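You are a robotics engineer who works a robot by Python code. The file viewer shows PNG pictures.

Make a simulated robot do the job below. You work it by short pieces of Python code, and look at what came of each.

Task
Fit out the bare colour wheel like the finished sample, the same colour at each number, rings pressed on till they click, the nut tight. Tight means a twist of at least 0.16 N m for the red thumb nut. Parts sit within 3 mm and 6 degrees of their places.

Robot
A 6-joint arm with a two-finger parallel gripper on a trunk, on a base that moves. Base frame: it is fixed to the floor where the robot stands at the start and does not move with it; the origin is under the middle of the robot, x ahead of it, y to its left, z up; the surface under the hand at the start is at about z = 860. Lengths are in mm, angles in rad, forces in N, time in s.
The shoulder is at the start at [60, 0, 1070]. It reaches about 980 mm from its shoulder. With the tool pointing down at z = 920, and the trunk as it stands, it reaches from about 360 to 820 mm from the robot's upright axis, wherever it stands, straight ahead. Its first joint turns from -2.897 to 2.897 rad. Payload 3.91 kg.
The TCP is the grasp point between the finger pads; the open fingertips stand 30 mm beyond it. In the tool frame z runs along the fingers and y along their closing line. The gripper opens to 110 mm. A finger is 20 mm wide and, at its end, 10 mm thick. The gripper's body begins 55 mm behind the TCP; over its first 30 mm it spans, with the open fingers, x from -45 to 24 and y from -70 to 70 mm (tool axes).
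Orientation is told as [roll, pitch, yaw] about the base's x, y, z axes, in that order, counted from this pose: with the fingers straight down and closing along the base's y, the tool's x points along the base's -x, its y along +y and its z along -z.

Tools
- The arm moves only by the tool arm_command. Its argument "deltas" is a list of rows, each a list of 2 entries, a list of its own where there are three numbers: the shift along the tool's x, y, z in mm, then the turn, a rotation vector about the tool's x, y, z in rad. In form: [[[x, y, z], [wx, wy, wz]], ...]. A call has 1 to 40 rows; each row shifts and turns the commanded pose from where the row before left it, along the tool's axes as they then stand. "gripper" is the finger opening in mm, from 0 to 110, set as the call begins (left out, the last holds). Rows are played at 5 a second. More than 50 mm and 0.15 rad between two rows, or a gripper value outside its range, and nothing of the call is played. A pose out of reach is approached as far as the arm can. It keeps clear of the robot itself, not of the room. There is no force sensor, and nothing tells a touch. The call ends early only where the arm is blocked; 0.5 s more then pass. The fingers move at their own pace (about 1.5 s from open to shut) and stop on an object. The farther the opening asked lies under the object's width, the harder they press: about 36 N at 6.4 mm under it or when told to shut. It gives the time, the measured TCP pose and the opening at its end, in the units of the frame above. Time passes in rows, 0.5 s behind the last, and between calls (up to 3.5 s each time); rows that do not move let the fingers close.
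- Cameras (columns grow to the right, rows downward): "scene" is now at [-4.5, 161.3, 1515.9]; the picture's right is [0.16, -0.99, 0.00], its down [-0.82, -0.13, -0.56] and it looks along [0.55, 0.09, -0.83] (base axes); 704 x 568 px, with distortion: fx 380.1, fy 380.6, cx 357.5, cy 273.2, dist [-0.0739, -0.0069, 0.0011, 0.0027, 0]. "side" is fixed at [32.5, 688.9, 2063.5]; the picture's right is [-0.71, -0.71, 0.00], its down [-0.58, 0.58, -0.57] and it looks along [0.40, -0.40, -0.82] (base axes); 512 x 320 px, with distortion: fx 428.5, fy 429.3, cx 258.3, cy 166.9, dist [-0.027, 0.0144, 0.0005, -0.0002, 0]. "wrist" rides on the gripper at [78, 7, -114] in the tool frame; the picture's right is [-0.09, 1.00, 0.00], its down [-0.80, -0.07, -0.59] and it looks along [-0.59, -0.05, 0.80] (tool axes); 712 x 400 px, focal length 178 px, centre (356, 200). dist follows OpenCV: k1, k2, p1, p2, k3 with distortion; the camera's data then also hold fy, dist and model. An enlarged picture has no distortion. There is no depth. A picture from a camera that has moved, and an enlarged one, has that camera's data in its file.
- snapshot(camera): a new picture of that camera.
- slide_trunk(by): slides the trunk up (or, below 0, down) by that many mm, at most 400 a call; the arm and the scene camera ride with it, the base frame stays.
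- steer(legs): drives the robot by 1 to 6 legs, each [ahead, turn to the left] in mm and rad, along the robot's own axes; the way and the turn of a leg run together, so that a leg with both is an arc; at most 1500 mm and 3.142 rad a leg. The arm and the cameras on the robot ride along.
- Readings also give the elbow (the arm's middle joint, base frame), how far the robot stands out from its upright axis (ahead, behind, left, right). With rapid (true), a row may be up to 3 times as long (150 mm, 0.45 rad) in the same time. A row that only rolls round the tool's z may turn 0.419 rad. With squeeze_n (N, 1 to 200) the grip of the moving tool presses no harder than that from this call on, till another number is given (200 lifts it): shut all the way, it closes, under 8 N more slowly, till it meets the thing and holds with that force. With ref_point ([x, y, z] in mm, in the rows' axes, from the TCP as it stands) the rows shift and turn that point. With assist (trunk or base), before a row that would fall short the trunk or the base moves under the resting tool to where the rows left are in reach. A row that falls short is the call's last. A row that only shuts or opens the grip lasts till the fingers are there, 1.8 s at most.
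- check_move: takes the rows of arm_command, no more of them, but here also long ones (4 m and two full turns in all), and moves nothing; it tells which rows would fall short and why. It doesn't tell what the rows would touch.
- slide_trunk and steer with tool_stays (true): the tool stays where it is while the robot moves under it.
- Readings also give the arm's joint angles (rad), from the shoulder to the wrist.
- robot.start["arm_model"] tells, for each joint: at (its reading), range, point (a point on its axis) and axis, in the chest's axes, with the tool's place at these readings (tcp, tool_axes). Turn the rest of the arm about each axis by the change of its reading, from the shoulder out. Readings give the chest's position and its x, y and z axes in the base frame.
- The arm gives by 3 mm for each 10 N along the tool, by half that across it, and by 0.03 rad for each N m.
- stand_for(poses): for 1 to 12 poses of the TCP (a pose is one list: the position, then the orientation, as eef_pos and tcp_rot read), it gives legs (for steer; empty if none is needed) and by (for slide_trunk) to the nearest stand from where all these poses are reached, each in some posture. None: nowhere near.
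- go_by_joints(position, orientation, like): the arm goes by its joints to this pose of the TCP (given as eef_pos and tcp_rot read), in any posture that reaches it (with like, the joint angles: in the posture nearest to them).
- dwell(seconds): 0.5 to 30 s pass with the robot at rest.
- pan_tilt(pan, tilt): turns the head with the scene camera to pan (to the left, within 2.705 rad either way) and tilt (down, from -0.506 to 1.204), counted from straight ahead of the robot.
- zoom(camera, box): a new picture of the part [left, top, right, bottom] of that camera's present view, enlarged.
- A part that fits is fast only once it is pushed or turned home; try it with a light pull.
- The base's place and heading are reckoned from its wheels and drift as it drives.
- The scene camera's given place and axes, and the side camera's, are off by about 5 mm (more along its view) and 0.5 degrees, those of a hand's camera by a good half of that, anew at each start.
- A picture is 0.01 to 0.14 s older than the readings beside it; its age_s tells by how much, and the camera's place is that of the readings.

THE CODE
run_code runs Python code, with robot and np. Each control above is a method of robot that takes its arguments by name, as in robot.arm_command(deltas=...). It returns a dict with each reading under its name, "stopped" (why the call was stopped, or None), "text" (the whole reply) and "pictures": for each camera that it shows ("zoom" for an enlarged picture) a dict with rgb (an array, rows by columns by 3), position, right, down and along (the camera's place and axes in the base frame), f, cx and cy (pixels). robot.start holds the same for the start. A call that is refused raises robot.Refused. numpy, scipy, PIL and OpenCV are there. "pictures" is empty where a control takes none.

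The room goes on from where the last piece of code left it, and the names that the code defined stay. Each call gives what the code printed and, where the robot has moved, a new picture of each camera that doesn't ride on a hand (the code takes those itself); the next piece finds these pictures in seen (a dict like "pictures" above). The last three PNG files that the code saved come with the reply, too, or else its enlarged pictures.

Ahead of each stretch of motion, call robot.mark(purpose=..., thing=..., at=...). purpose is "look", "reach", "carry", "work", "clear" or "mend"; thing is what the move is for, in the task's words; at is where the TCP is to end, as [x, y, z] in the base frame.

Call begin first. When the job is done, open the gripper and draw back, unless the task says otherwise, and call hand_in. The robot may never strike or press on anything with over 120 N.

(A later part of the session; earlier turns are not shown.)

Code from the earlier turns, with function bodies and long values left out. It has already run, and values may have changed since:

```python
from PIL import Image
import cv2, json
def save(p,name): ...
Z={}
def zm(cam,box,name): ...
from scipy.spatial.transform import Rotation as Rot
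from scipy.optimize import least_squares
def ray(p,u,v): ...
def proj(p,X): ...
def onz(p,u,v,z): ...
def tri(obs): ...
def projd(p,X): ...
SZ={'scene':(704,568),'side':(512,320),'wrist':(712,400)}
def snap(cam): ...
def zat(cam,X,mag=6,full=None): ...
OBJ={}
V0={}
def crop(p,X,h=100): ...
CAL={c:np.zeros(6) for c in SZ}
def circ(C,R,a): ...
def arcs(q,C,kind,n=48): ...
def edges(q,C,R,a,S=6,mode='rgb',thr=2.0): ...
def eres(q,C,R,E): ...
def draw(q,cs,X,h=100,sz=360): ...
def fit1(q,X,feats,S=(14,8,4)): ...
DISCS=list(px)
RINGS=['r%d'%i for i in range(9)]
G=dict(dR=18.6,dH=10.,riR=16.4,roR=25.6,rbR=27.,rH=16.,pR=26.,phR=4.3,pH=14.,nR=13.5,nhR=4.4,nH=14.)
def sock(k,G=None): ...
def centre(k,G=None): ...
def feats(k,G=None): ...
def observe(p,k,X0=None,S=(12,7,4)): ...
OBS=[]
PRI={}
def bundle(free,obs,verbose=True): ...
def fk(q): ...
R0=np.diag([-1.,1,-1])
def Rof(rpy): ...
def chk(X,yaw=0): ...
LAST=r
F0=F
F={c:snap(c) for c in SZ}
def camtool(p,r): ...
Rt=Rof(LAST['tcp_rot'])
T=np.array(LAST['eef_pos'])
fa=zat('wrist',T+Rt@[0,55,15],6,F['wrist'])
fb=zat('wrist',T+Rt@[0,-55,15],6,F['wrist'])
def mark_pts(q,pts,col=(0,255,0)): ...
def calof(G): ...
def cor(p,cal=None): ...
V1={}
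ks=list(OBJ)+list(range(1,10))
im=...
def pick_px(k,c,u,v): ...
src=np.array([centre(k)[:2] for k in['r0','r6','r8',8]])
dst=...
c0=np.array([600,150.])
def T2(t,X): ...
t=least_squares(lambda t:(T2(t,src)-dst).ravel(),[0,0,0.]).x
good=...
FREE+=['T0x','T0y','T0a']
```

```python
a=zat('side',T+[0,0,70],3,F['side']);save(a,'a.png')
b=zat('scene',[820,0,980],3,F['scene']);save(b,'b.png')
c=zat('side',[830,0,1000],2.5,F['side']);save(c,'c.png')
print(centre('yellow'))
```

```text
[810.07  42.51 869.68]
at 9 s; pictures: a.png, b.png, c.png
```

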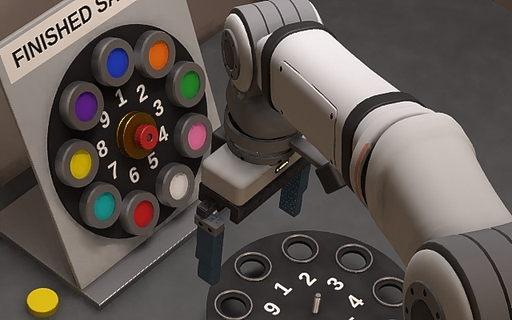

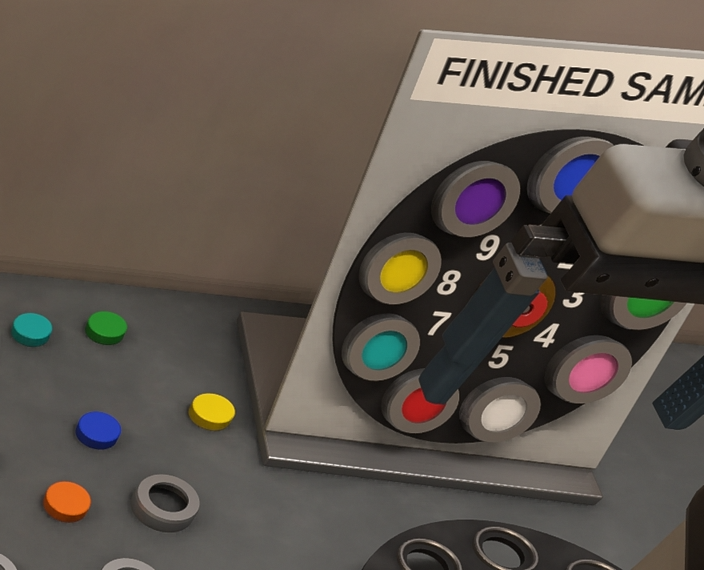

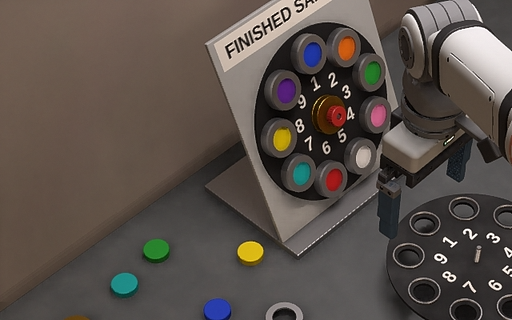

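```python
Bq,Cq=cor(b),cor(c)
print('panel TL',tri([(Bq,420,31),(Cq,205,42)]),'BL',tri([(Bq,266,429),(Cq,283,243)]),'base FL',tri([(Bq,266,459),(Cq,297,254)]),'base RL',tri([(Bq,241,313),(Cq,205,186)]))
CMD=np.array([544.5,0.2,1172.2,0,0,0.023]);LOG=[]
def rows_to(poses,start=None):
    cur=CMD.copy() if start is None else start;rows=[]
    for p in poses:
        Ra,Rb=Rof(cur[3:]),Rof(p[3:])
        rows.append([(Ra.T@(p[:3]-cur[:3])).tolist(),Rot.from_matrix(Ra.T@Rb).as_rotvec().tolist()]);cur=p
    return rows
def plan(wps,v=44.,acc=13.,blend=60.,start=None,wrot=330.):
    Wt=np.array([1,1,1,wrot,wrot,wrot])
    P=[(CMD if start is None else start)*Wt]+[np.array(w,float)*Wt for w in wps]
    P=[P[0]]+[b for a,b in zip(P,P[1:]) if np.linalg.norm(b-a)>1e-6]
    pts=[P[0]]
    for i in range(1,len(P)-1):
        a,b,c=P[i-1:i+2];la,lc=np.linalg.norm(a-b),np.linalg.norm(c-b)
        da=min(blend,la*(.5 if i>1 else .7));dc=min(blend,lc*(.5 if i<len(P)-2 else .7))
        s,e=b+(a-b)/la*da,b+(c-b)/lc*dc
        pts+=[(1-t)**2*s+2*t*(1-t)*b+t*t*e for t in np.linspace(0,1,15)]
    pts=np.array(pts+[P[-1]])
    d=np.diff(pts,axis=0);s=np.r_[0,np.cumsum(np.maximum(np.linalg.norm(d[:,:3],axis=1),np.linalg.norm(d[:,3:],axis=1))+1e-9)];L=s[-1]
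    vp=min(v,np.sqrt(L*acc));ta=vp/acc;Tt=L/vp+ta;n=max(1,int(np.ceil(Tt)));t=np.arange(1,n+1)*Tt/n
    u=np.where(t<ta,.5*acc*t*t,np.where(t>Tt-ta,L-.5*acc*(Tt-t)**2,vp*(t-ta/2)))
    return [np.array([np.interp(x,s,pts[:,j]) for j in range(6)])/Wt for x in u]
def play(poses,grip=None,sq=None,quiet=False,**kw):
    global CMD,LAST
    if grip is not None:kw['gripper']=float(grip)
    if sq is not None:kw['squeeze_n']=float(sq)
    r=robot.arm_command(deltas=rows_to(poses),**kw);CMD=np.array(poses[-1],float);LAST=r
    e=np.r_[r['eef_pos'],r['tcp_rot']]-CMD;e[5]=(e[5]+np.pi)%(2*np.pi)-np.pi;LOG.append((CMD.copy(),e,r['gripper_width']))
    if not quiet:print('t',r['time'],'n',len(poses),'cmd',CMD.round(2),'err',e[:3].round(1),(e[3:]*1e3).round(0),'w',r['gripper_width'],'trunk',r['trunk travel left (down, up)'][1],'stop',r['stopped'])
    if r['stopped'] or 'short' in r['text']: print(r['text'])
    return r
def go(wps,grip=None,sq=None,hold=0,**kw):
    return play([CMD.copy()]*hold+plan(wps,**kw),grip,sq)
def pose(X,z,yaw=0.,roll=0.,pitch=0.): return np.array([X[0],X[1],z,roll,pitch,yaw],float)
def mark(pu,th,at): robot.mark(purpose=pu,thing=th,at=[float(round(x,1)) for x in at[:3]])
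X=centre('blue');tgt=pose(X,930)
mark('reach','blue disc',pose(X,894))
ps=plan([pose(X,1010),tgt]);print(robot.check_move(deltas=rows_to(ps))['text'])
r=play(ps,grip=52,sq=20);print(r['text'])
W=snap('wrist');save(W,'w.png')
```

```text
panel TL (array([ 920.85,   -1.03, 1156.88]), [np.float64(1.0796339543108378), np.float64(1.0796339543109548)]) BL (array([782.37,   2.51, 877.16]), [np.float64(0.16454710351255314), np.float64(0.16454710351272148)]) base FL (array([762.33,  -4.33, 860.92]), [np.float64(1.712410249582331), np.float64(1.7124102495822764)]) base RL (array([952.6 ,   2.06, 868.85]), [np.float64(0.256024238570147), np.float64(0.25602423857033024)])
every row is in reach
t 12.2 n 13 cmd [767.41 147.39 930.     0.     0.     0.  ] err [ 0.2  1.7 -0.4] [-1.  5.  0.] w 52.6 trunk 115.0 stop None
time: 12.2
eef_pos: [767.6, 149.1, 929.6]
tcp_rot: [-0.001, 0.005, 0.0]
gripper_width: 52.6
joint angles: [0.127, 0.75, 0.0, 1.497, -0.002, 0.899, -0.103]
elbow: [458.1, 180.3, 1337.7]
joints allow a turn about the tool's z of: [2.967, -2.793]
trunk travel left (down, up): [-495.0, 115.0]
robot x, y, heading: [100.4, 213.7, 0.021]
stands out: [718.0, 260.0, 263.0, 263.0]
chest position: [100.0, 212.4, 1069.8]
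chest axes: [[0.9998, 0.0216, -0.0002], [-0.0216, 0.9998, 0.0], [0.0002, 0.0, 1.0]]
head pan, tilt: [0.155, 0.981]
at 13 s; pictures: scene, side, w.png
```

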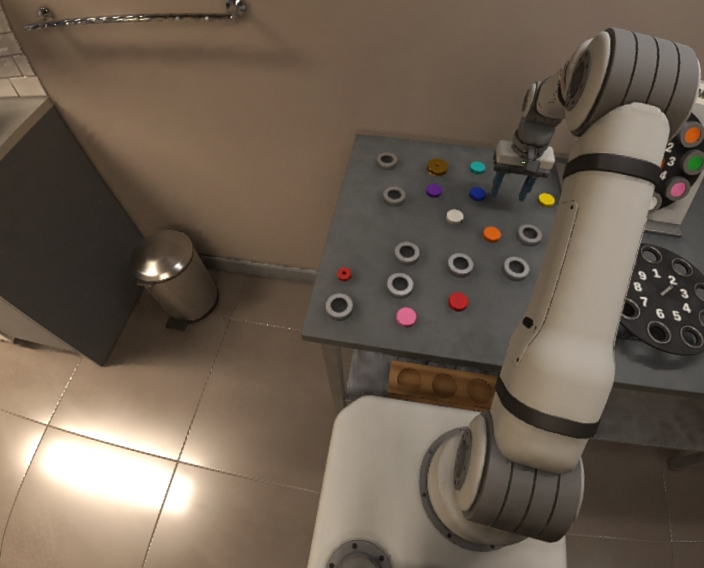

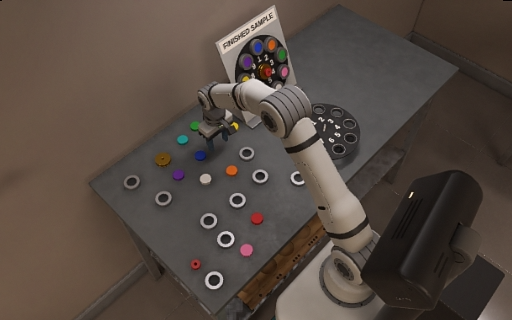

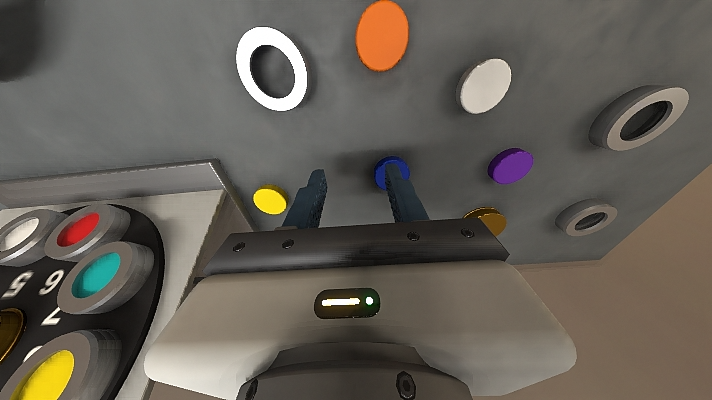

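```python
F={c:snap(c) for c in SZ}
Xb=onz(cor(F['wrist']),392,175,869.7);print(Xb)
a=zat('wrist',Xb,4,F['wrist']);save(a,'a.png')
b=zat('scene',Xb,4,F['scene']);save(b,'b.png')
c=zat('side',Xb,4,F['side']);save(c,'c.png')
print(*camtool(F['wrist'],LAST),sep='\n')
for k in OBJ:
    if k=='blue':continue
    o=observe(zat('scene',centre(k),6,F['scene']),k);print(k,(o['X']-centre(k))[:2],round(o['e'],2),o['n'])
```

```text
[785.36 186.78 869.7 ]
[  78.06    7.19 -111.22]
[[-0.09 -0.8  -0.59]
 [ 1.   -0.07 -0.05]
 [-0.   -0.59  0.8 ]]
teal [0.12 0.08] 0.22 48
green [ 0.09 -0.54] 0.83 24
yellow [ 0.18 -0.02] 0.12 48
purple [ 0.36 -0.04] 0.25 48
white [ 0.12 -0.13] 0.24 48
orange [-0.02  0.11] 0.23 48
red [0.24 0.04] 0.0 48
pink [0.05 0.27] 0.25 48
r0 [-0.42  0.03] 1.12 7
r1 [0.23 0.08] 0.01 72
r2 [0.35 0.18] 0.01 72
r3 [0.29 0.12] 0.01 72
r4 [0.08 0.09] 0.01 72
r5 [0.24 0.  ] 0.02 72
r6 [0.15 0.1 ] 0.02 72
r7 [ 0.15 -0.06] 0.01 72
r8 [ 0.31 -0.06] 0.08 71
pulley [-0.04  0.07] 0.02 48
nut [ 0.09 -0.  ] 0.13 48
at 13 s; pictures: a.png, b.png, c.png
```

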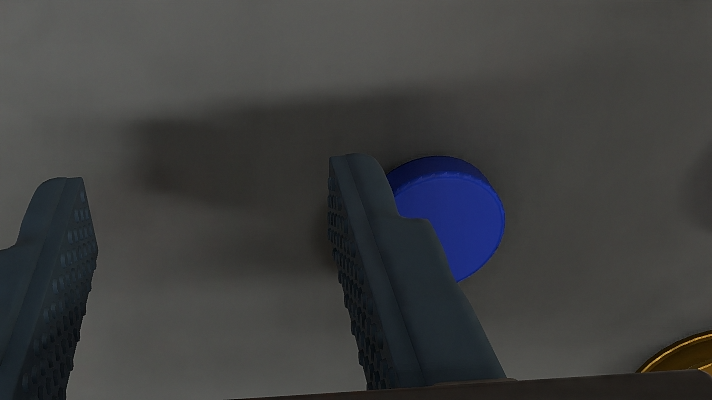

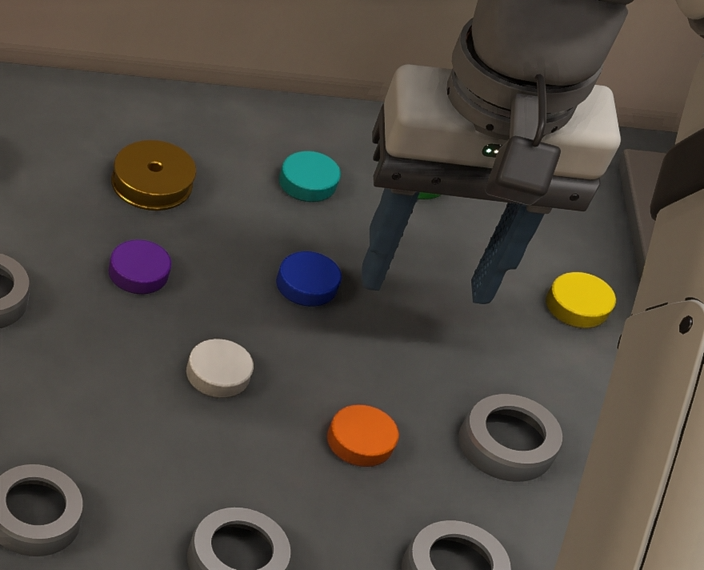

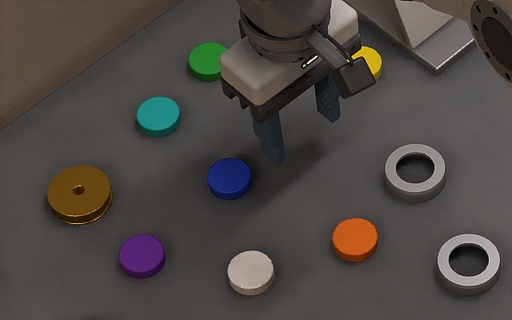

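```python
from scipy.sparse import lil_matrix
OBS=[o for o in OBS if o['k']!='blue']
PID={}
def pid_of(p):
    if p['cam']=='side':return None
    key=(p['cam'],)+tuple(np.round(p['position'],2))+tuple(np.round(p['along'],4))
    if key not in PID:
        PID[key]=len(PID)
        for i in range(6):
            n='P%d_%d'%(PID[key],i);G[n]=0.;PRI[n]=(0,.5 if i<3 else .8);FREE.append(n)
    return PID[key]
def corp(p,g,cal=None):
    cal=dict(cal or calof(g));i=p.get('pid')
    if i is not None: cal[p['cam']]=cal[p['cam']]+np.array([g['P%d_%d'%(i,j)] for j in range(6)])
    return cor(p,cal)
def deps(o):
    k=o['k'];p=o['p'];d=[p['cam']+str(i) for i in range(6)]
    if p.get('stand',1)==0 or p['cam']=='side':d+=['T0x','T0y','T0a']
    if p.get('pid') is not None:d+=['P%d_%d'%(p['pid'],j) for j in range(6)]
    if isinstance(k,int):d+=['wx','wy','wa','wR','wz','sR']
    elif k=='ax':d+=['wx','wy','az','aR']
    else:d+=[k+'x',k+'y','tz']+(['dR','dH'] if k in DISCS else ['riR','roR','rH'] if k in RINGS else ['pR','pH'] if k=='pulley' else ['nR','nhR','nZ'])
    return d
def ores(o,g):
    q=corp(o['p'],g);X=centre(o['k'],g)
    return np.concatenate([eres(q,X+[0,0,dz],R,E) for (dz,R,_,_),E in zip(feats(o['k'],g),o['Es'])])
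def bundle(obs,its=4,show=True):
    for o in obs:o['p']['pid']=pid_of(o['p'])
    free=sorted({d for o in obs for d in deps(o)});ix={k:i for i,k in enumerate(free)};n=len(free)
    for it in range(its):
        H=np.zeros((n,n));gv=np.zeros(n);med=[]
        for o in obs:
            r=ores(o,G)
            if len(r)==0:med.append(0);continue
            ds=deps(o);J=[]
            for d in ds:
                h=1e-5 if d=='wa' else 1e-3;old=G[d];G[d]=old+h;J.append((ores(o,G)-r)/h);G[d]=old
            sg=o.get('sg',2.5);J=np.array(J).T;w=1/np.sqrt(1+(r/o.get('c',1.))**2)/sg**2;ii=[ix[d] for d in ds]
            H[np.ix_(ii,ii)]+=J.T@(J*w[:,None]);gv[ii]+=J.T@(w*r);med.append(np.median(abs(r)))
        for k,(m,s) in PRI.items():
            if k in ix:H[ix[k],ix[k]]+=1/s**2;gv[ix[k]]+=(G[k]-m)/s**2
        H+=np.eye(n)*1e-6;dx=-np.linalg.solve(H,gv)
        for k in free:G[k]+=float(dx[ix[k]])
    CAL.update(calof(G));sd=np.sqrt(np.diag(np.linalg.inv(H)))
    if show:
        print({k:(round(G[k],4 if k=='wa' else 2),round(float(sd[ix[k]]),2)) for k in free if k[:-1] not in OBJ and k[0]!='P'})
        for key,i in PID.items():print(key[:4] if 0 else (key[0],i),np.array([G['P%d_%d'%(i,j)] for j in range(6)]))
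        print('worst',sorted([(round(float(m),2),str(o['k']),o['p']['cam'],o['p'].get('pid')) for m,o in zip(med,obs)],key=lambda t:-t[0])[:8])
G['bluex'],G['bluey']=Xb[:2]
NEW=[]
for k in ['r2','orange','white','purple','r7','yellow','r8']:
    o=observe(zat('wrist',centre(k),5,F['wrist']),k,S=(24,12,6,4));print(k,(o['X']-centre(k))[:2],round(o['e'],2),o['n']);NEW.append(o)
for c,ks in(('scene',['blue','r1','r3','r6','r8','r4','r7','r2',1,2,3,4,5,6,7]),('side',['blue'])):
  for k in ks:
    o=observe(zat(c,centre(k),6,F[c]),k,S=(14,7,4));print(k,c,(o['X']-centre(k))[:2],round(o['e'],2),o['n']);NEW.append(o)
im=np.hstack([draw(cor(o['p']),[(o['X']+[0,0,dz],R) for dz,R,_,_ in feats(o['k'])],o['X'],200) for o in NEW[:4]]);Image.fromarray(im).save('m.png')
```

```text
r2 [-0.72  0.4 ] 0.72 57
orange [-0.53 -0.36] 0.47 38
white [-1.06 -0.98] 1.25 48
purple [-1.06 -1.22] 0.49 48
r7 [-0.79 -1.53] 0.26 72
yellow [-1.68  0.88] 0.75 48
r8 [-1.29 -1.7 ] 0.03 70
blue scene [3.   7.34] 0.88 11
r1 scene [0.23 0.08] 0.01 72
r3 scene [0.29 0.12] 0.01 72
r6 scene [0.16 0.1 ] 0.01 72
r8 scene [ 0.31 -0.07] 0.08 71
r4 scene [0.09 0.09] 0.01 72
r7 scene [ 0.15 -0.05] 0.0 72
r2 scene [0.34 0.18] 0.01 72
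1 scene [-0.1   0.47] 1.05 48
2 scene [-0.25  0.19] 1.01 48
3 scene [-0.23  0.15] 1.2 22
4 scene [-0.22 -0.13] 0.66 17
5 scene [-0.34 -0.14] 0.75 48
6 scene [-0.15 -0.01] 0.52 48
7 scene [-0.25  0.47] 1.06 34
blue side [7.05 4.73] 1.05 19
at 13 s; pictures: m.png
```

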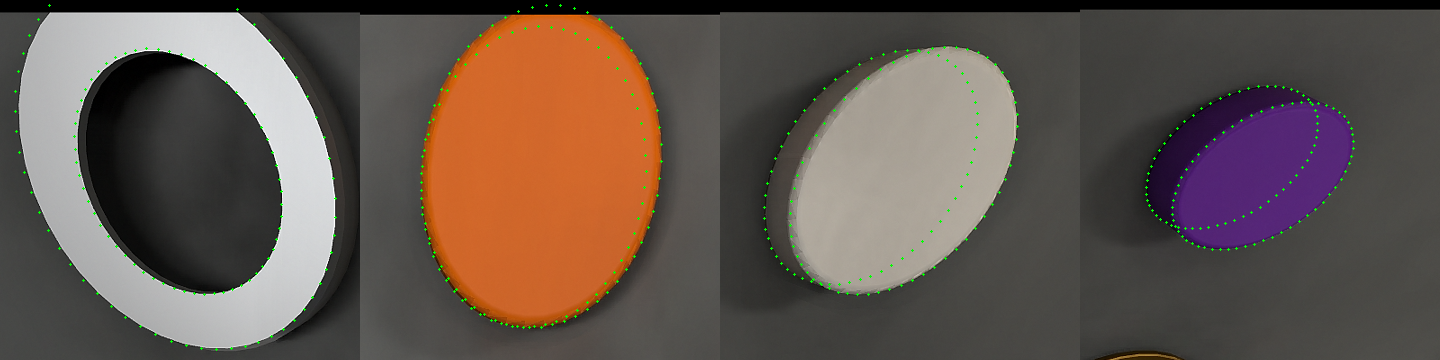

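```python
NEW=[o for o in NEW if o['k']!='blue' and not(o['k'] in(3,4,7)) and not (o['k'] in('orange','white'))]
Xb=onz(cor(b),309,273,869.7);print(Xb);G['bluex'],G['bluey']=Xb[:2]
for c in('scene','side'):
    o=observe(zat(c,centre('blue'),6,F[c]),'blue',S=(14,7,4));print(c,o['X'],o['e'],o['n']);NEW.append(o)
OBS+=NEW
import time;t0=time.time();bundle(OBS);print(time.time()-t0,centre('blue'))
# fingertip corners in the hand picture
Wf=F['wrist'];Rt=Rof(LAST['tcp_rot']);T=np.array(LAST['eef_pos'])
fc=zat('wrist',T+Rt@[0,0,15],6,Wf)
Image.fromarray(cv2.resize(mark_pts(cor(fc),[CMD[:3]+Rt@[x,s*26,30] for x in(-10,10) for s in (1,-1)]),None,fx=2,fy=2)).save('f.png')
```

```text
[798.58 209.65 869.7 ]
scene [799.48 208.8  869.68] 0.22224065531491527 48
side [799.6  209.76 869.68] 0.24825606277024626 48
{'T0a': (-7.78, 0.69), 'T0x': (11.74, 0.67), 'T0y': (-6.9, 0.75), 'aR': (2.99, 0.13), 'az': (942.39, 2.18), 'dH': (10.49, 0.18), 'dR': (18.81, 0.07), 'nR': (13.91, 0.16), 'nZ': (15.06, 0.26), 'nhR': (4.62, 0.16), 'pH': (12.77, 0.43), 'pR': (27.0, 0.22), 'rH': (14.72, 0.13), 'riR': (16.75, 0.04), 'roR': (25.83, 0.05), 'sR': (21.01, 0.04), 'scene0': (0.09, 1.73), 'scene1': (-0.79, 1.59), 'scene2': (-5.36, 2.44), 'scene3': (-1.26, 0.66), 'scene4': (-4.73, 1.15), 'scene5': (-2.03, 1.48), 'side0': (1.55, 2.19), 'side1': (3.59, 1.95), 'side2': (-0.49, 2.9), 'side3': (0.3, 0.98), 'side4': (-1.44, 1.25), 'side5': (-0.51, 1.48), 'tz': (859.1, 2.19), 'wR': (94.18, 0.16), 'wa': (0.0127, 0.0), 'wrist0': (-0.08, 1.6), 'wrist1': (1.0, 1.55), 'wrist2': (1.72, 2.38), 'wrist3': (0.36, 0.64), 'wrist4': (1.86, 1.11), 'wrist5': (2.1, 1.43), 'wx': (546.21, 2.04), 'wy': (-142.78, 1.72), 'wz': (918.15, 2.16)}
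('scene', 0) [-0.33 -0.25  0.05  0.11 -0.41  0.03]
('wrist', 1) [-0.4   0.08 -0.23  0.32  0.85  0.44]
('scene', 2) [ 0.15  0.07 -0.09 -0.09  0.17 -0.08]
('wrist', 3) [ 0.52 -0.45  0.32 -0.05 -0.83  0.29]
('wrist', 4) [-0.13  0.44 -0.05 -0.24  0.09 -0.61]
('scene', 5) [ 0.18  0.16  0.01 -0.05  0.16  0.02]
worst [(1.02, '2', 'scene', 5), (0.85, '1', 'scene', 2), (0.79, '6', 'scene', 5), (0.76, '1', 'scene', 5), (0.76, '5', 'scene', 5), (0.72, '8', 'scene', 2), (0.66, '9', 'scene', 2), (0.49, '2', 'scene', 0)]
3.4906463623046875 [799.67 208.55 869.59]
at 13 s; pictures: f.png
```

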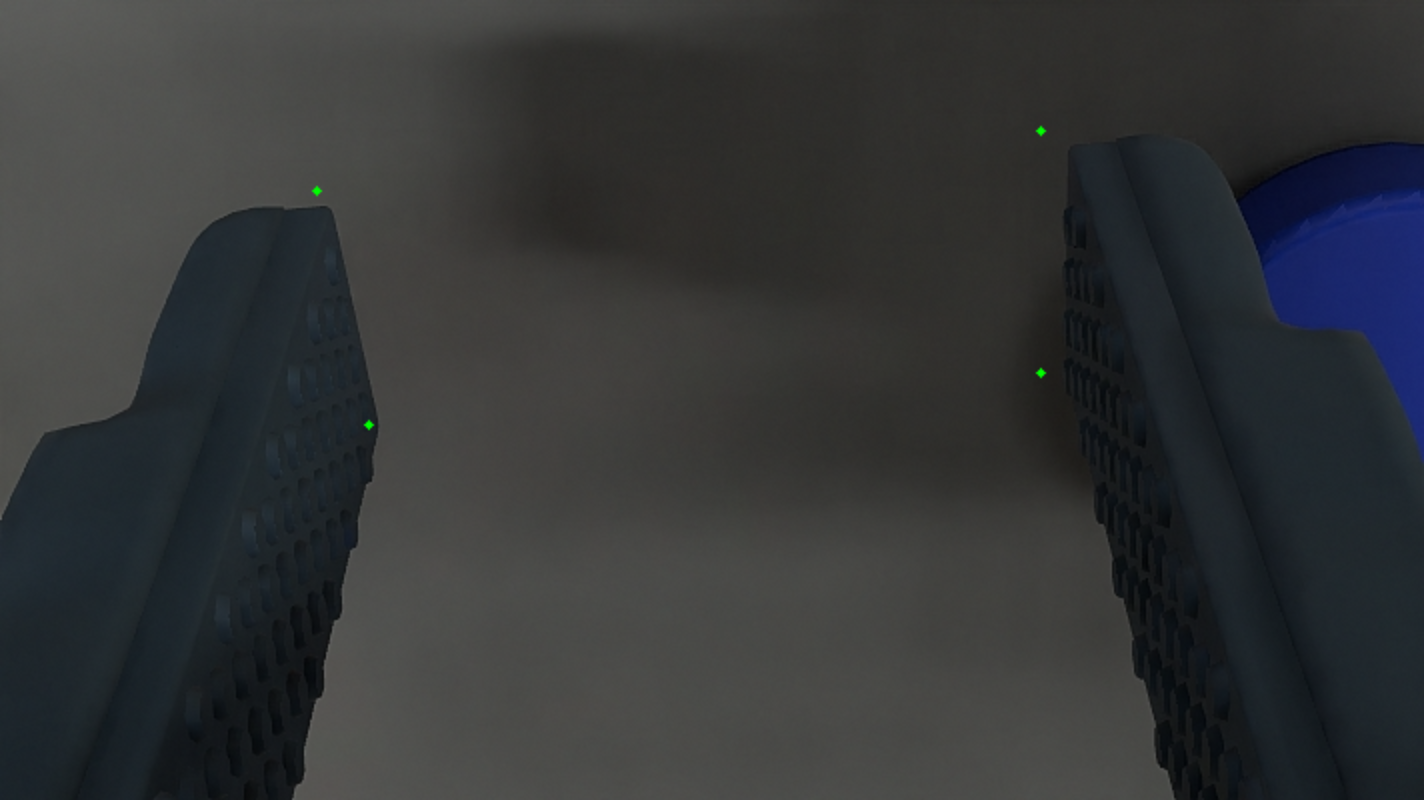

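```python
CT=[camtool(F0['wrist'],robot.start),camtool(fa,dict(eef_pos=[544.5,0.2,1172.3],tcp_rot=[0,.002,.024])),camtool(Wf,LAST)]
Cg=np.mean([c[0] for c in CT],0);Mg=Rot.from_matrix([c[1] for c in CT]).mean().as_matrix()
Mt=Mg@Rot.from_rotvec(CAL['wrist'][3:]*1e-3).as_matrix()
fo=[(fa,(341,86),1,1,110),(fa,(325,204),-1,1,110),(fb,(354,89),1,-1,110),(fb,(391.5,198),-1,-1,110),(fc,(165,103),1,-1,52),(fc,(188.5,214),-1,-1,52),(fc,(535.5,72.5),1,1,52)]
def f(x):
    out=[]
    for p,uv,sx,sy,w in fo:
        Xc=Mt.T@(np.array([sx*x[3],sy*(w/2+x[4]),30])-x[:3]);out+=[p['cx']+p['f']*Xc[0]/Xc[2]-uv[0],p['cy']+p['f']*Xc[1]/Xc[2]-uv[1]]
    return np.array(out)
r=least_squares(f,[78,7,-113,10,0]);print(r.x,r.fun,np.sqrt(np.diag(np.linalg.inv(r.jac.T@r.jac))));print(Cg,Mg.T@(r.x[:3]-Cg),Cg+Mg@CAL['wrist'][:3])
```

```text
[  78.54    7.36 -112.46    9.77    1.23] [-0.11 -0.47  0.46 -0.96  0.43  0.22  0.08  0.48 -0.59  0.22  0.21  0.52 -0.43  0.03] [0.32 0.06 0.58 0.08 0.19]
[  78.55    7.9  -111.86] [-0.54  0.4  -0.44] [  76.74    7.66 -111.08]
at 13 s; pictures: none, as the robot has not moved
```

```python
CTRUE=r.x[:3].copy()
for i,v in enumerate(Mg.T@(CTRUE-Cg)):PRI['wrist%d'%i]=(float(v),.5)
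bundle(OBS)
def tcp_cam(p):
    q=cor(p);Mw=np.stack([q['right'],q['down'],q['along']],1)
    Mt=Mg@Rot.from_rotvec(CAL['wrist'][3:]*1e-3).as_matrix();R=Mw@Mt.T
    return np.r_[q['position']-R@CTRUE,Rot.from_matrix(R@R0.T).as_euler('xyz')]
e=tcp_cam(Wf)-CMD;print(e[:3],e[3:]*1e3,centre('blue'))
```

```text
{'T0a': (-7.74, 0.69), 'T0x': (11.67, 0.66), 'T0y': (-6.87, 0.74), 'aR': (2.99, 0.13), 'az': (943.77, 0.81), 'dH': (10.49, 0.18), 'dR': (18.81, 0.07), 'nR': (13.91, 0.16), 'nZ': (15.06, 0.26), 'nhR': (4.61, 0.16), 'pH': (12.77, 0.43), 'pR': (26.99, 0.22), 'rH': (14.72, 0.13), 'riR': (16.75, 0.04), 'roR': (25.83, 0.05), 'sR': (21.01, 0.04), 'scene0': (0.01, 1.11), 'scene1': (-0.27, 0.89), 'scene2': (-7.32, 1.11), 'scene3': (-1.3, 0.65), 'scene4': (-4.55, 1.13), 'scene5': (-1.78, 1.45), 'side0': (2.54, 1.89), 'side1': (3.57, 1.6), 'side2': (-1.97, 2.15), 'side3': (0.34, 0.96), 'side4': (-1.15, 1.2), 'side5': (-0.27, 1.45), 'tz': (860.48, 0.81), 'wR': (94.17, 0.16), 'wa': (0.0124, 0.0), 'wrist0': (-0.53, 0.49), 'wrist1': (0.48, 0.49), 'wrist2': (-0.36, 0.49), 'wrist3': (0.39, 0.64), 'wrist4': (1.68, 1.09), 'wrist5': (2.32, 1.4), 'wx': (544.48, 0.72), 'wy': (-143.08, 0.71), 'wz': (919.53, 0.75)}
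('scene', 0) [-0.32 -0.25  0.04  0.12 -0.4   0.05]
('wrist', 1) [-0.37  0.08 -0.21  0.32  0.84  0.47]
('scene', 2) [ 0.14  0.08 -0.1  -0.09  0.17 -0.09]
('wrist', 3) [ 0.57 -0.46  0.33 -0.05 -0.82  0.3 ]
('wrist', 4) [-0.18  0.45 -0.03 -0.25  0.08 -0.63]
('scene', 5) [ 0.18  0.17  0.   -0.05  0.15  0.01]
worst [(1.03, '2', 'scene', 5), (0.87, '1', 'scene', 2), (0.8, '6', 'scene', 5), (0.76, '5', 'scene', 5), (0.75, '1', 'scene', 5), (0.73, '8', 'scene', 2), (0.67, '9', 'scene', 2), (0.5, 'blue', 'side', None)]
[ 0.68  0.95 -1.14] [-0.43  5.96 -1.36] [798.   208.15 870.97]
at 13 s; pictures: none, as the robot has not moved
```

```python
OFF=np.array([0.5,1.0,-0.7,0,0,0])
X=centre('blue')
mark('reach','blue disc',pose(X,895.3))
go([pose(X,926)-OFF,pose(X,895.3)-OFF],blend=18,acc=10)
def look(X,mag=4,name='w.png',cs=None):
    W=snap('wrist');p=zat('wrist',X,mag,W);e=tcp_cam(W)-CMD;e[5]=(e[5]+np.pi)%(2*np.pi)-np.pi;print('cam err',e[:3],e[3:]*1e3)
    if name:save(p,name)
    return W,p
W,p=look(X,5)
o=observe(p,'blue',S=(20,10,5));print(o['X'],o['e'],o['n'])
Image.fromarray(draw(cor(p),[(o['X']+[0,0,dz],R) for dz,R,_,_ in feats('blue')],X,250,700)).save('w.png')
```

```text
t 14.3 n 7 cmd [797.5  207.15 896.     0.     0.     0.  ] err [-0.9  1.3 -0.2] [-1.  5.  0.] w 52.6 trunk 115.0 stop None
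cam err [-0.05  1.46  0.64] [-1.71  6.26 -1.34]
[798.28 209.32 870.97] 1.27834591739569 48
at 14 s; pictures: scene, side, w.png
```

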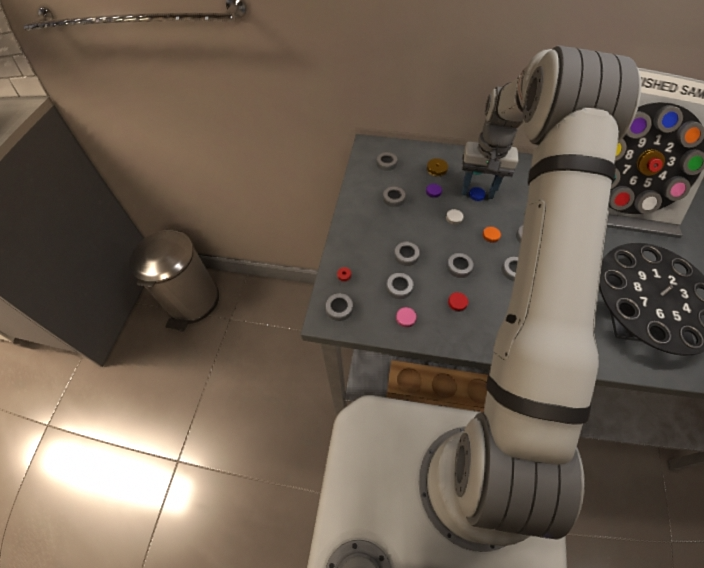

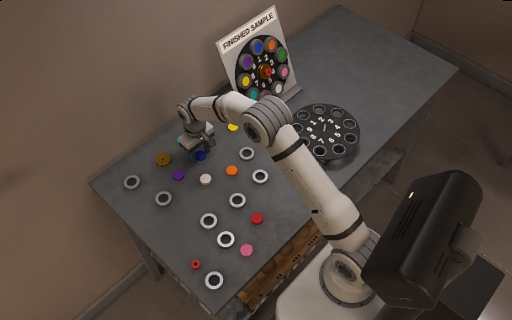

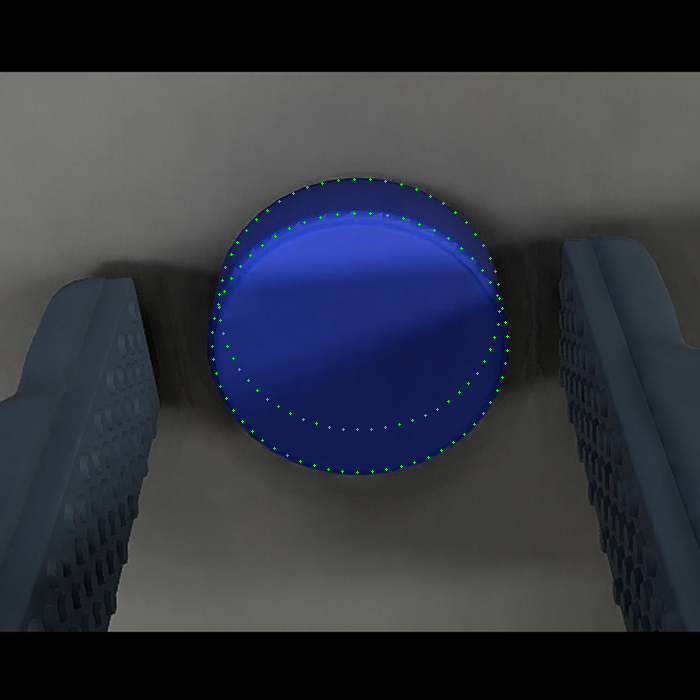

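```python
o_pre=o
r=play([CMD.copy()],grip=0,sq=20)
W,p=look(X,5)
o=observe(p,'blue',S=(20,10,5));print(o['X'],o['e'],o['n'])
Image.fromarray(draw(cor(p),[(o['X']+[0,0,dz],R) for dz,R,_,_ in feats('blue')],X,250,700)).save('w.png')
```

```text
t 15.7 n 1 cmd [797.5  207.15 896.     0.     0.     0.  ] err [ 0.4  0.7 -0.3] [-1.  0. -3.] w 35.9 trunk 115.0 stop None
cam err [-0.28  1.37 -0.68] [-0.35  3.9  -0.57]
[798.12 208.42 870.97] 1.0557419657922282 48
at 16 s; pictures: scene, side, w.png
```

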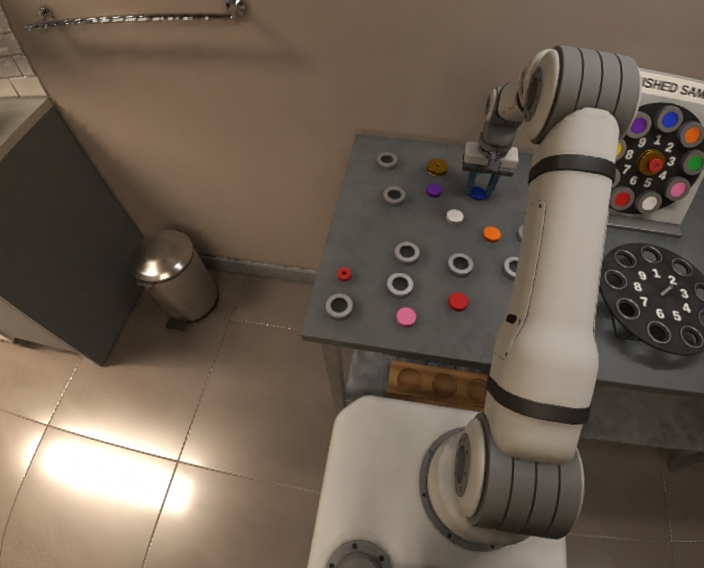

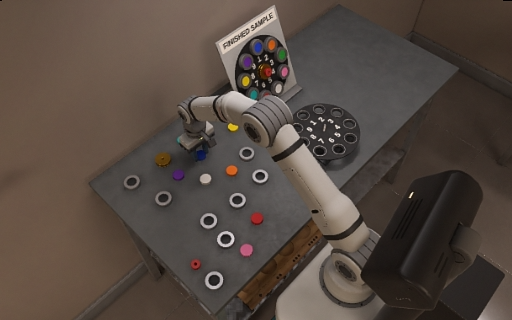

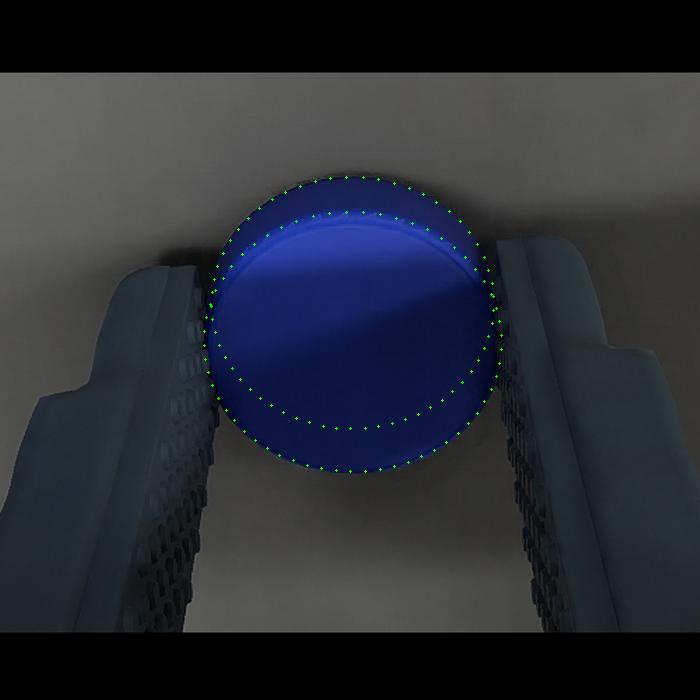

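```python
S1=centre(1)
mark('carry','blue disc to number 1',pose(S1,950))
go([pose(CMD,985),pose([700,60],1000),pose(S1,1000)-OFF,pose(S1,970)-OFF],blend=70)
W,p=look(CMD[:3]+[0,0,-30],5,'a.png');save(W,'w.png')
b=zat('wrist',[560,-143,920],1.6,W);save(b,'b.png')
```

```text
t 19.2 n 15 cmd [ 638.14 -142.91  970.7     0.      0.      0.  ] err [-0.1 -0.2 -0.5] [-1.  0. -3.] w 35.9 trunk 115.0 stop None
cam err [0.79 0.57 0.  ] [-0.95  2.89 -0.39]
at 19 s; pictures: scene, side, a.png, w.png, b.png
```

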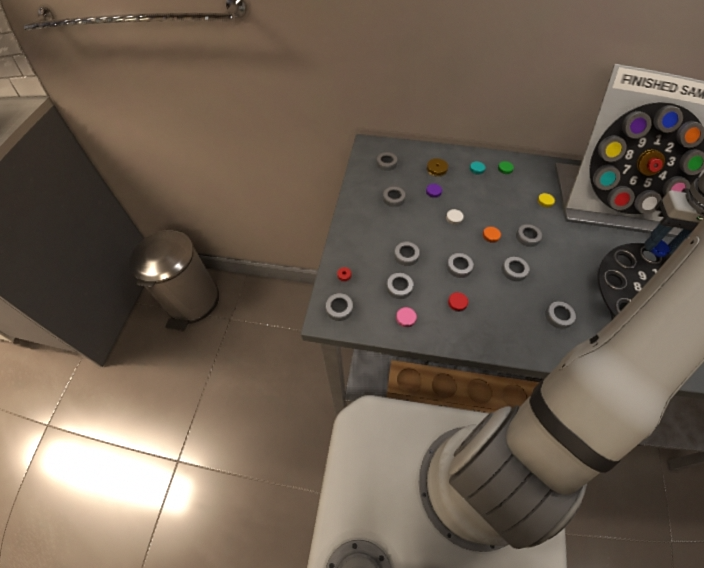

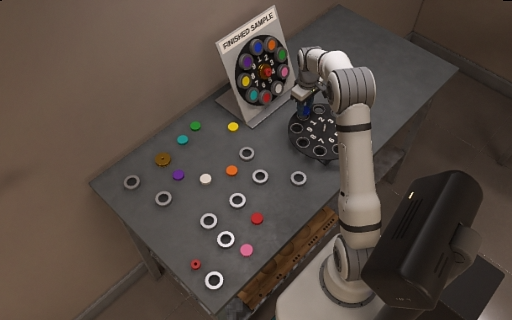

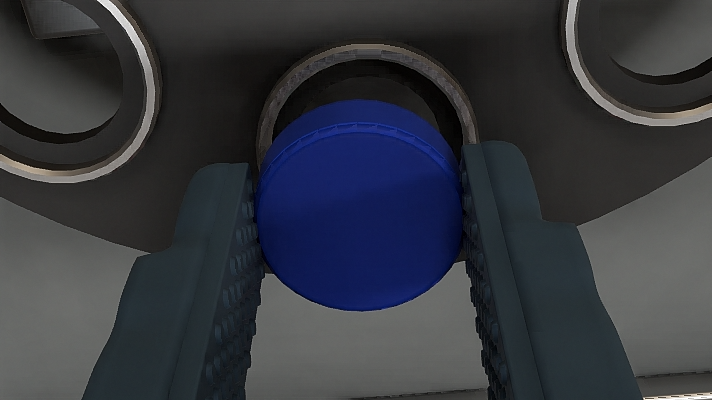

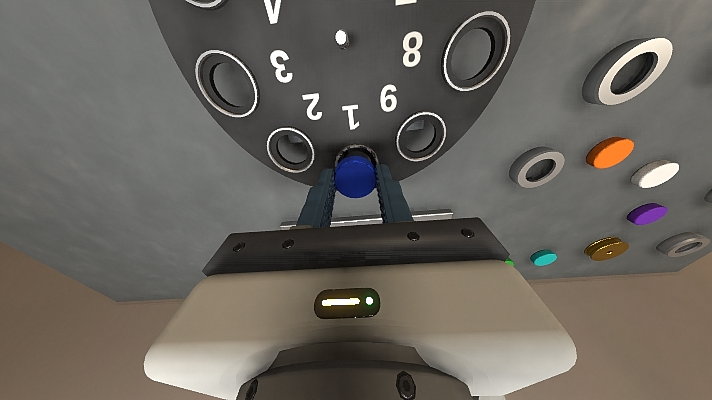

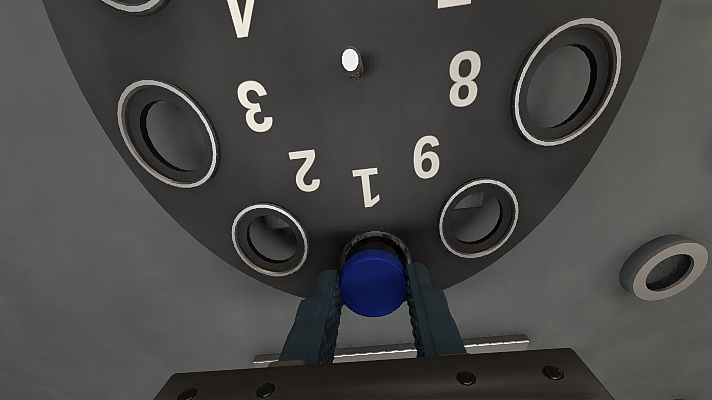

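```python
ims=[];PS={}
for k in (2,9,3,8):
    p=zat('wrist',centre(k),5 if k in(2,9) else 4,W);PS[k]=p;o=observe(p,k,S=(16,8,5));print(k,o['X']-centre(k),o['e'],o['n'])
    ims.append(draw(cor(p),[(o['X'],21.0),(o['X']-[0,0,4],15.5)],o['X'],190,700))
Image.fromarray(np.vstack([np.hstack(ims[:2]),np.hstack(ims[2:])])).save('m.png')
```

```text
2 [0.77 0.69 0.  ] 1.2258417500170813 46
9 [1.08 1.26 0.  ] 1.31496769739159 48
3 [1.02 0.65 0.  ] 1.2431360840425014 47
8 [1.03 1.23 0.  ] 1.2237206864803725 43
at 19 s; pictures: m.png
```

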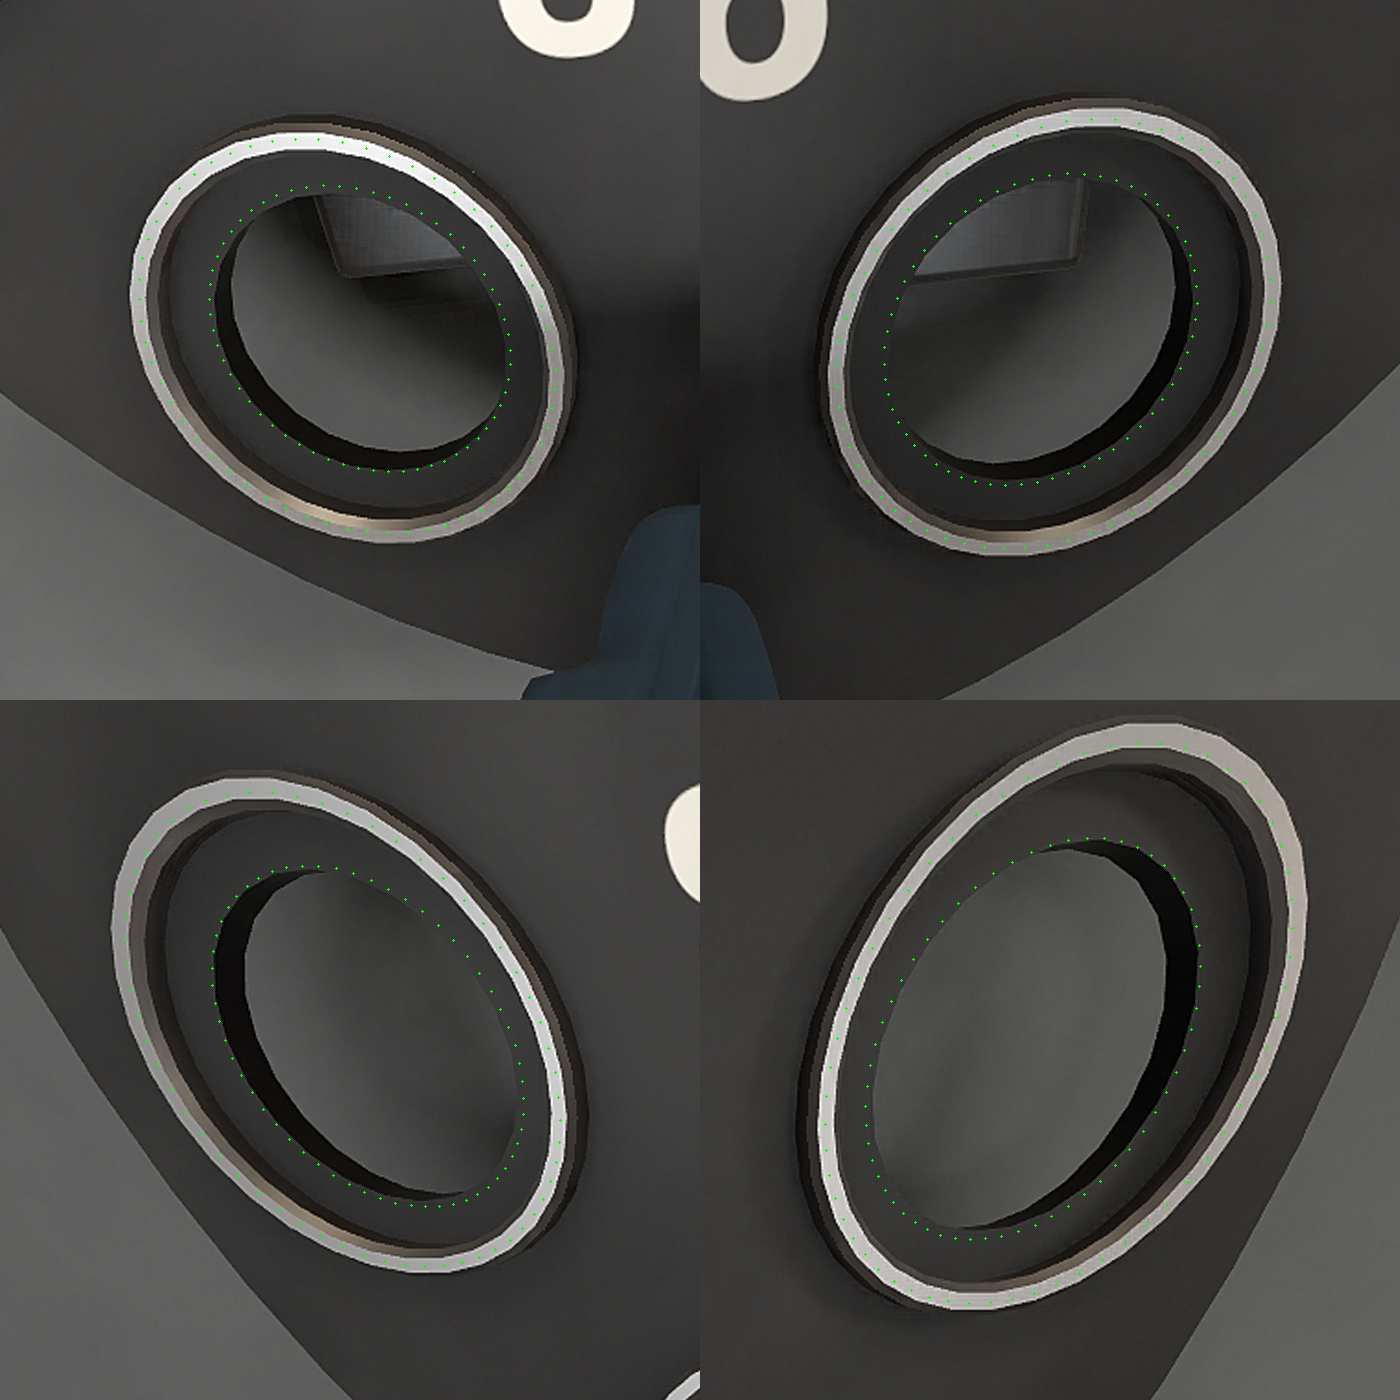

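```python
def cam_of(p):
    q=cor(p);return q
def visible(q,pts,held=None,w=None):
    # occlusion by fingers, body and held part, tested in tool frame
    tc=tcp_cam(q['_raw']);R=Rof(tc[3:]);L=(pts-tc[:3])@R;w=LAST['gripper_width'] if w is None else w
    ok=np.ones(len(pts),bool)
    for t in np.linspace(.2,.999,90):
        P=CTRUE+(L-CTRUE)*t;ay=abs(P[:,1])
        ok&=~((abs(P[:,0])<12)&(ay>w/2-1)&(ay<w/2+np.where(P[:,2]>2,13,19))&(P[:,2]<31.5))
        ok&=~((P[:,0]<27)&(ay<78)&(P[:,2]<-52))
        if held: ok&=~((np.hypot(P[:,0],P[:,1])<held[0])&(P[:,2]>held[1])&(P[:,2]<held[2]))
    return ok
def Q(p):
    q=cor(p);q['_raw']=p;return q
STATE={k:None for k in range(1,10)}  # None, 'disc', 'ring'
WG=dict(bi=20.3,bo=21.85,hR=15.1,ch=3.8)
def sockL(k,x):
    a=G['wa']+x[3]*1e-3-(k-1)*2*np.pi/9
    return np.array([G['wx']+x[0]+G['wR']*np.cos(a),G['wy']+x[1]+G['wR']*np.sin(a),G['wz']+x[2]])
x=np.array([1,1,0,0,20.3,21.85,15.1,3.8])
for S in (5,3,3):
    Es=[]
    for k,p in PS.items():
        q=Q(p);C=sockL(k,x)
        Es+=[(k,q,0,4,edges(q,C,x[4],arcs(q,C,'near',96),S,'up')),(k,q,0,5,edges(q,C,x[5],arcs(q,C,'all',96),S,'down')),(k,q,1,6,edges(q,C-[0,0,x[7]],x[6],arcs(q,C,'far',96),S+1,'up'))]
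    f=lambda x:np.concatenate([eres(q,sockL(k,x)-[0,0,x[7]*h],x[i],E) for k,q,h,i,E in Es])
    r=least_squares(f,x,loss='soft_l1');x=r.x;print(x,np.median(abs(r.fun)),len(r.fun))
XW=x.copy();WG.update(bi=x[4],bo=x[5],hR=x[6],ch=x[7])
# numerals: rectified centroids
def rect(q,C,half=13,res=.125):
    g=np.arange(-half,half+1e-6,res);P=C+np.stack([*np.meshgrid(g,g,indexing='ij'),np.zeros((len(g),len(g)))],-1)
    uv=proj(q,P).astype(np.float32);H,Wd=q['rgb'].shape[:2]
    ins=(uv[...,0]>=0)&(uv[...,0]<Wd-1)&(uv[...,1]>=0)&(uv[...,1]<H-1)
    return cv2.remap(q['rgb'],uv[...,0],uv[...,1],cv2.INTER_LINEAR),P,ins
im,_,_=rect(Q(b),np.array([G['wx']+1,G['wy']+1,G['wz']-3.8]),130,.3);im2,_,_=rect(cor(Z['w2']|{'cam':'scene','stand':0}),np.array([G['wx'],G['wy'],G['wz']-3.8]),130,.3)
Image.fromarray(np.hstack([im[::-1,::-1],im2[::-1,::-1]])).save('m.png')
```

```text
[ 0.76  0.94  0.87  0.47 20.25 21.78 14.92  4.02] 0.14897974089801316 765
[ 0.76  0.94  0.88  0.47 20.25 21.79 14.92  4.03] 0.21925676420546958 768
[ 0.76  0.94  0.88  0.47 20.25 21.79 14.92  4.03] 0.24544206722000397 768
at 19 s; pictures: m.png
```

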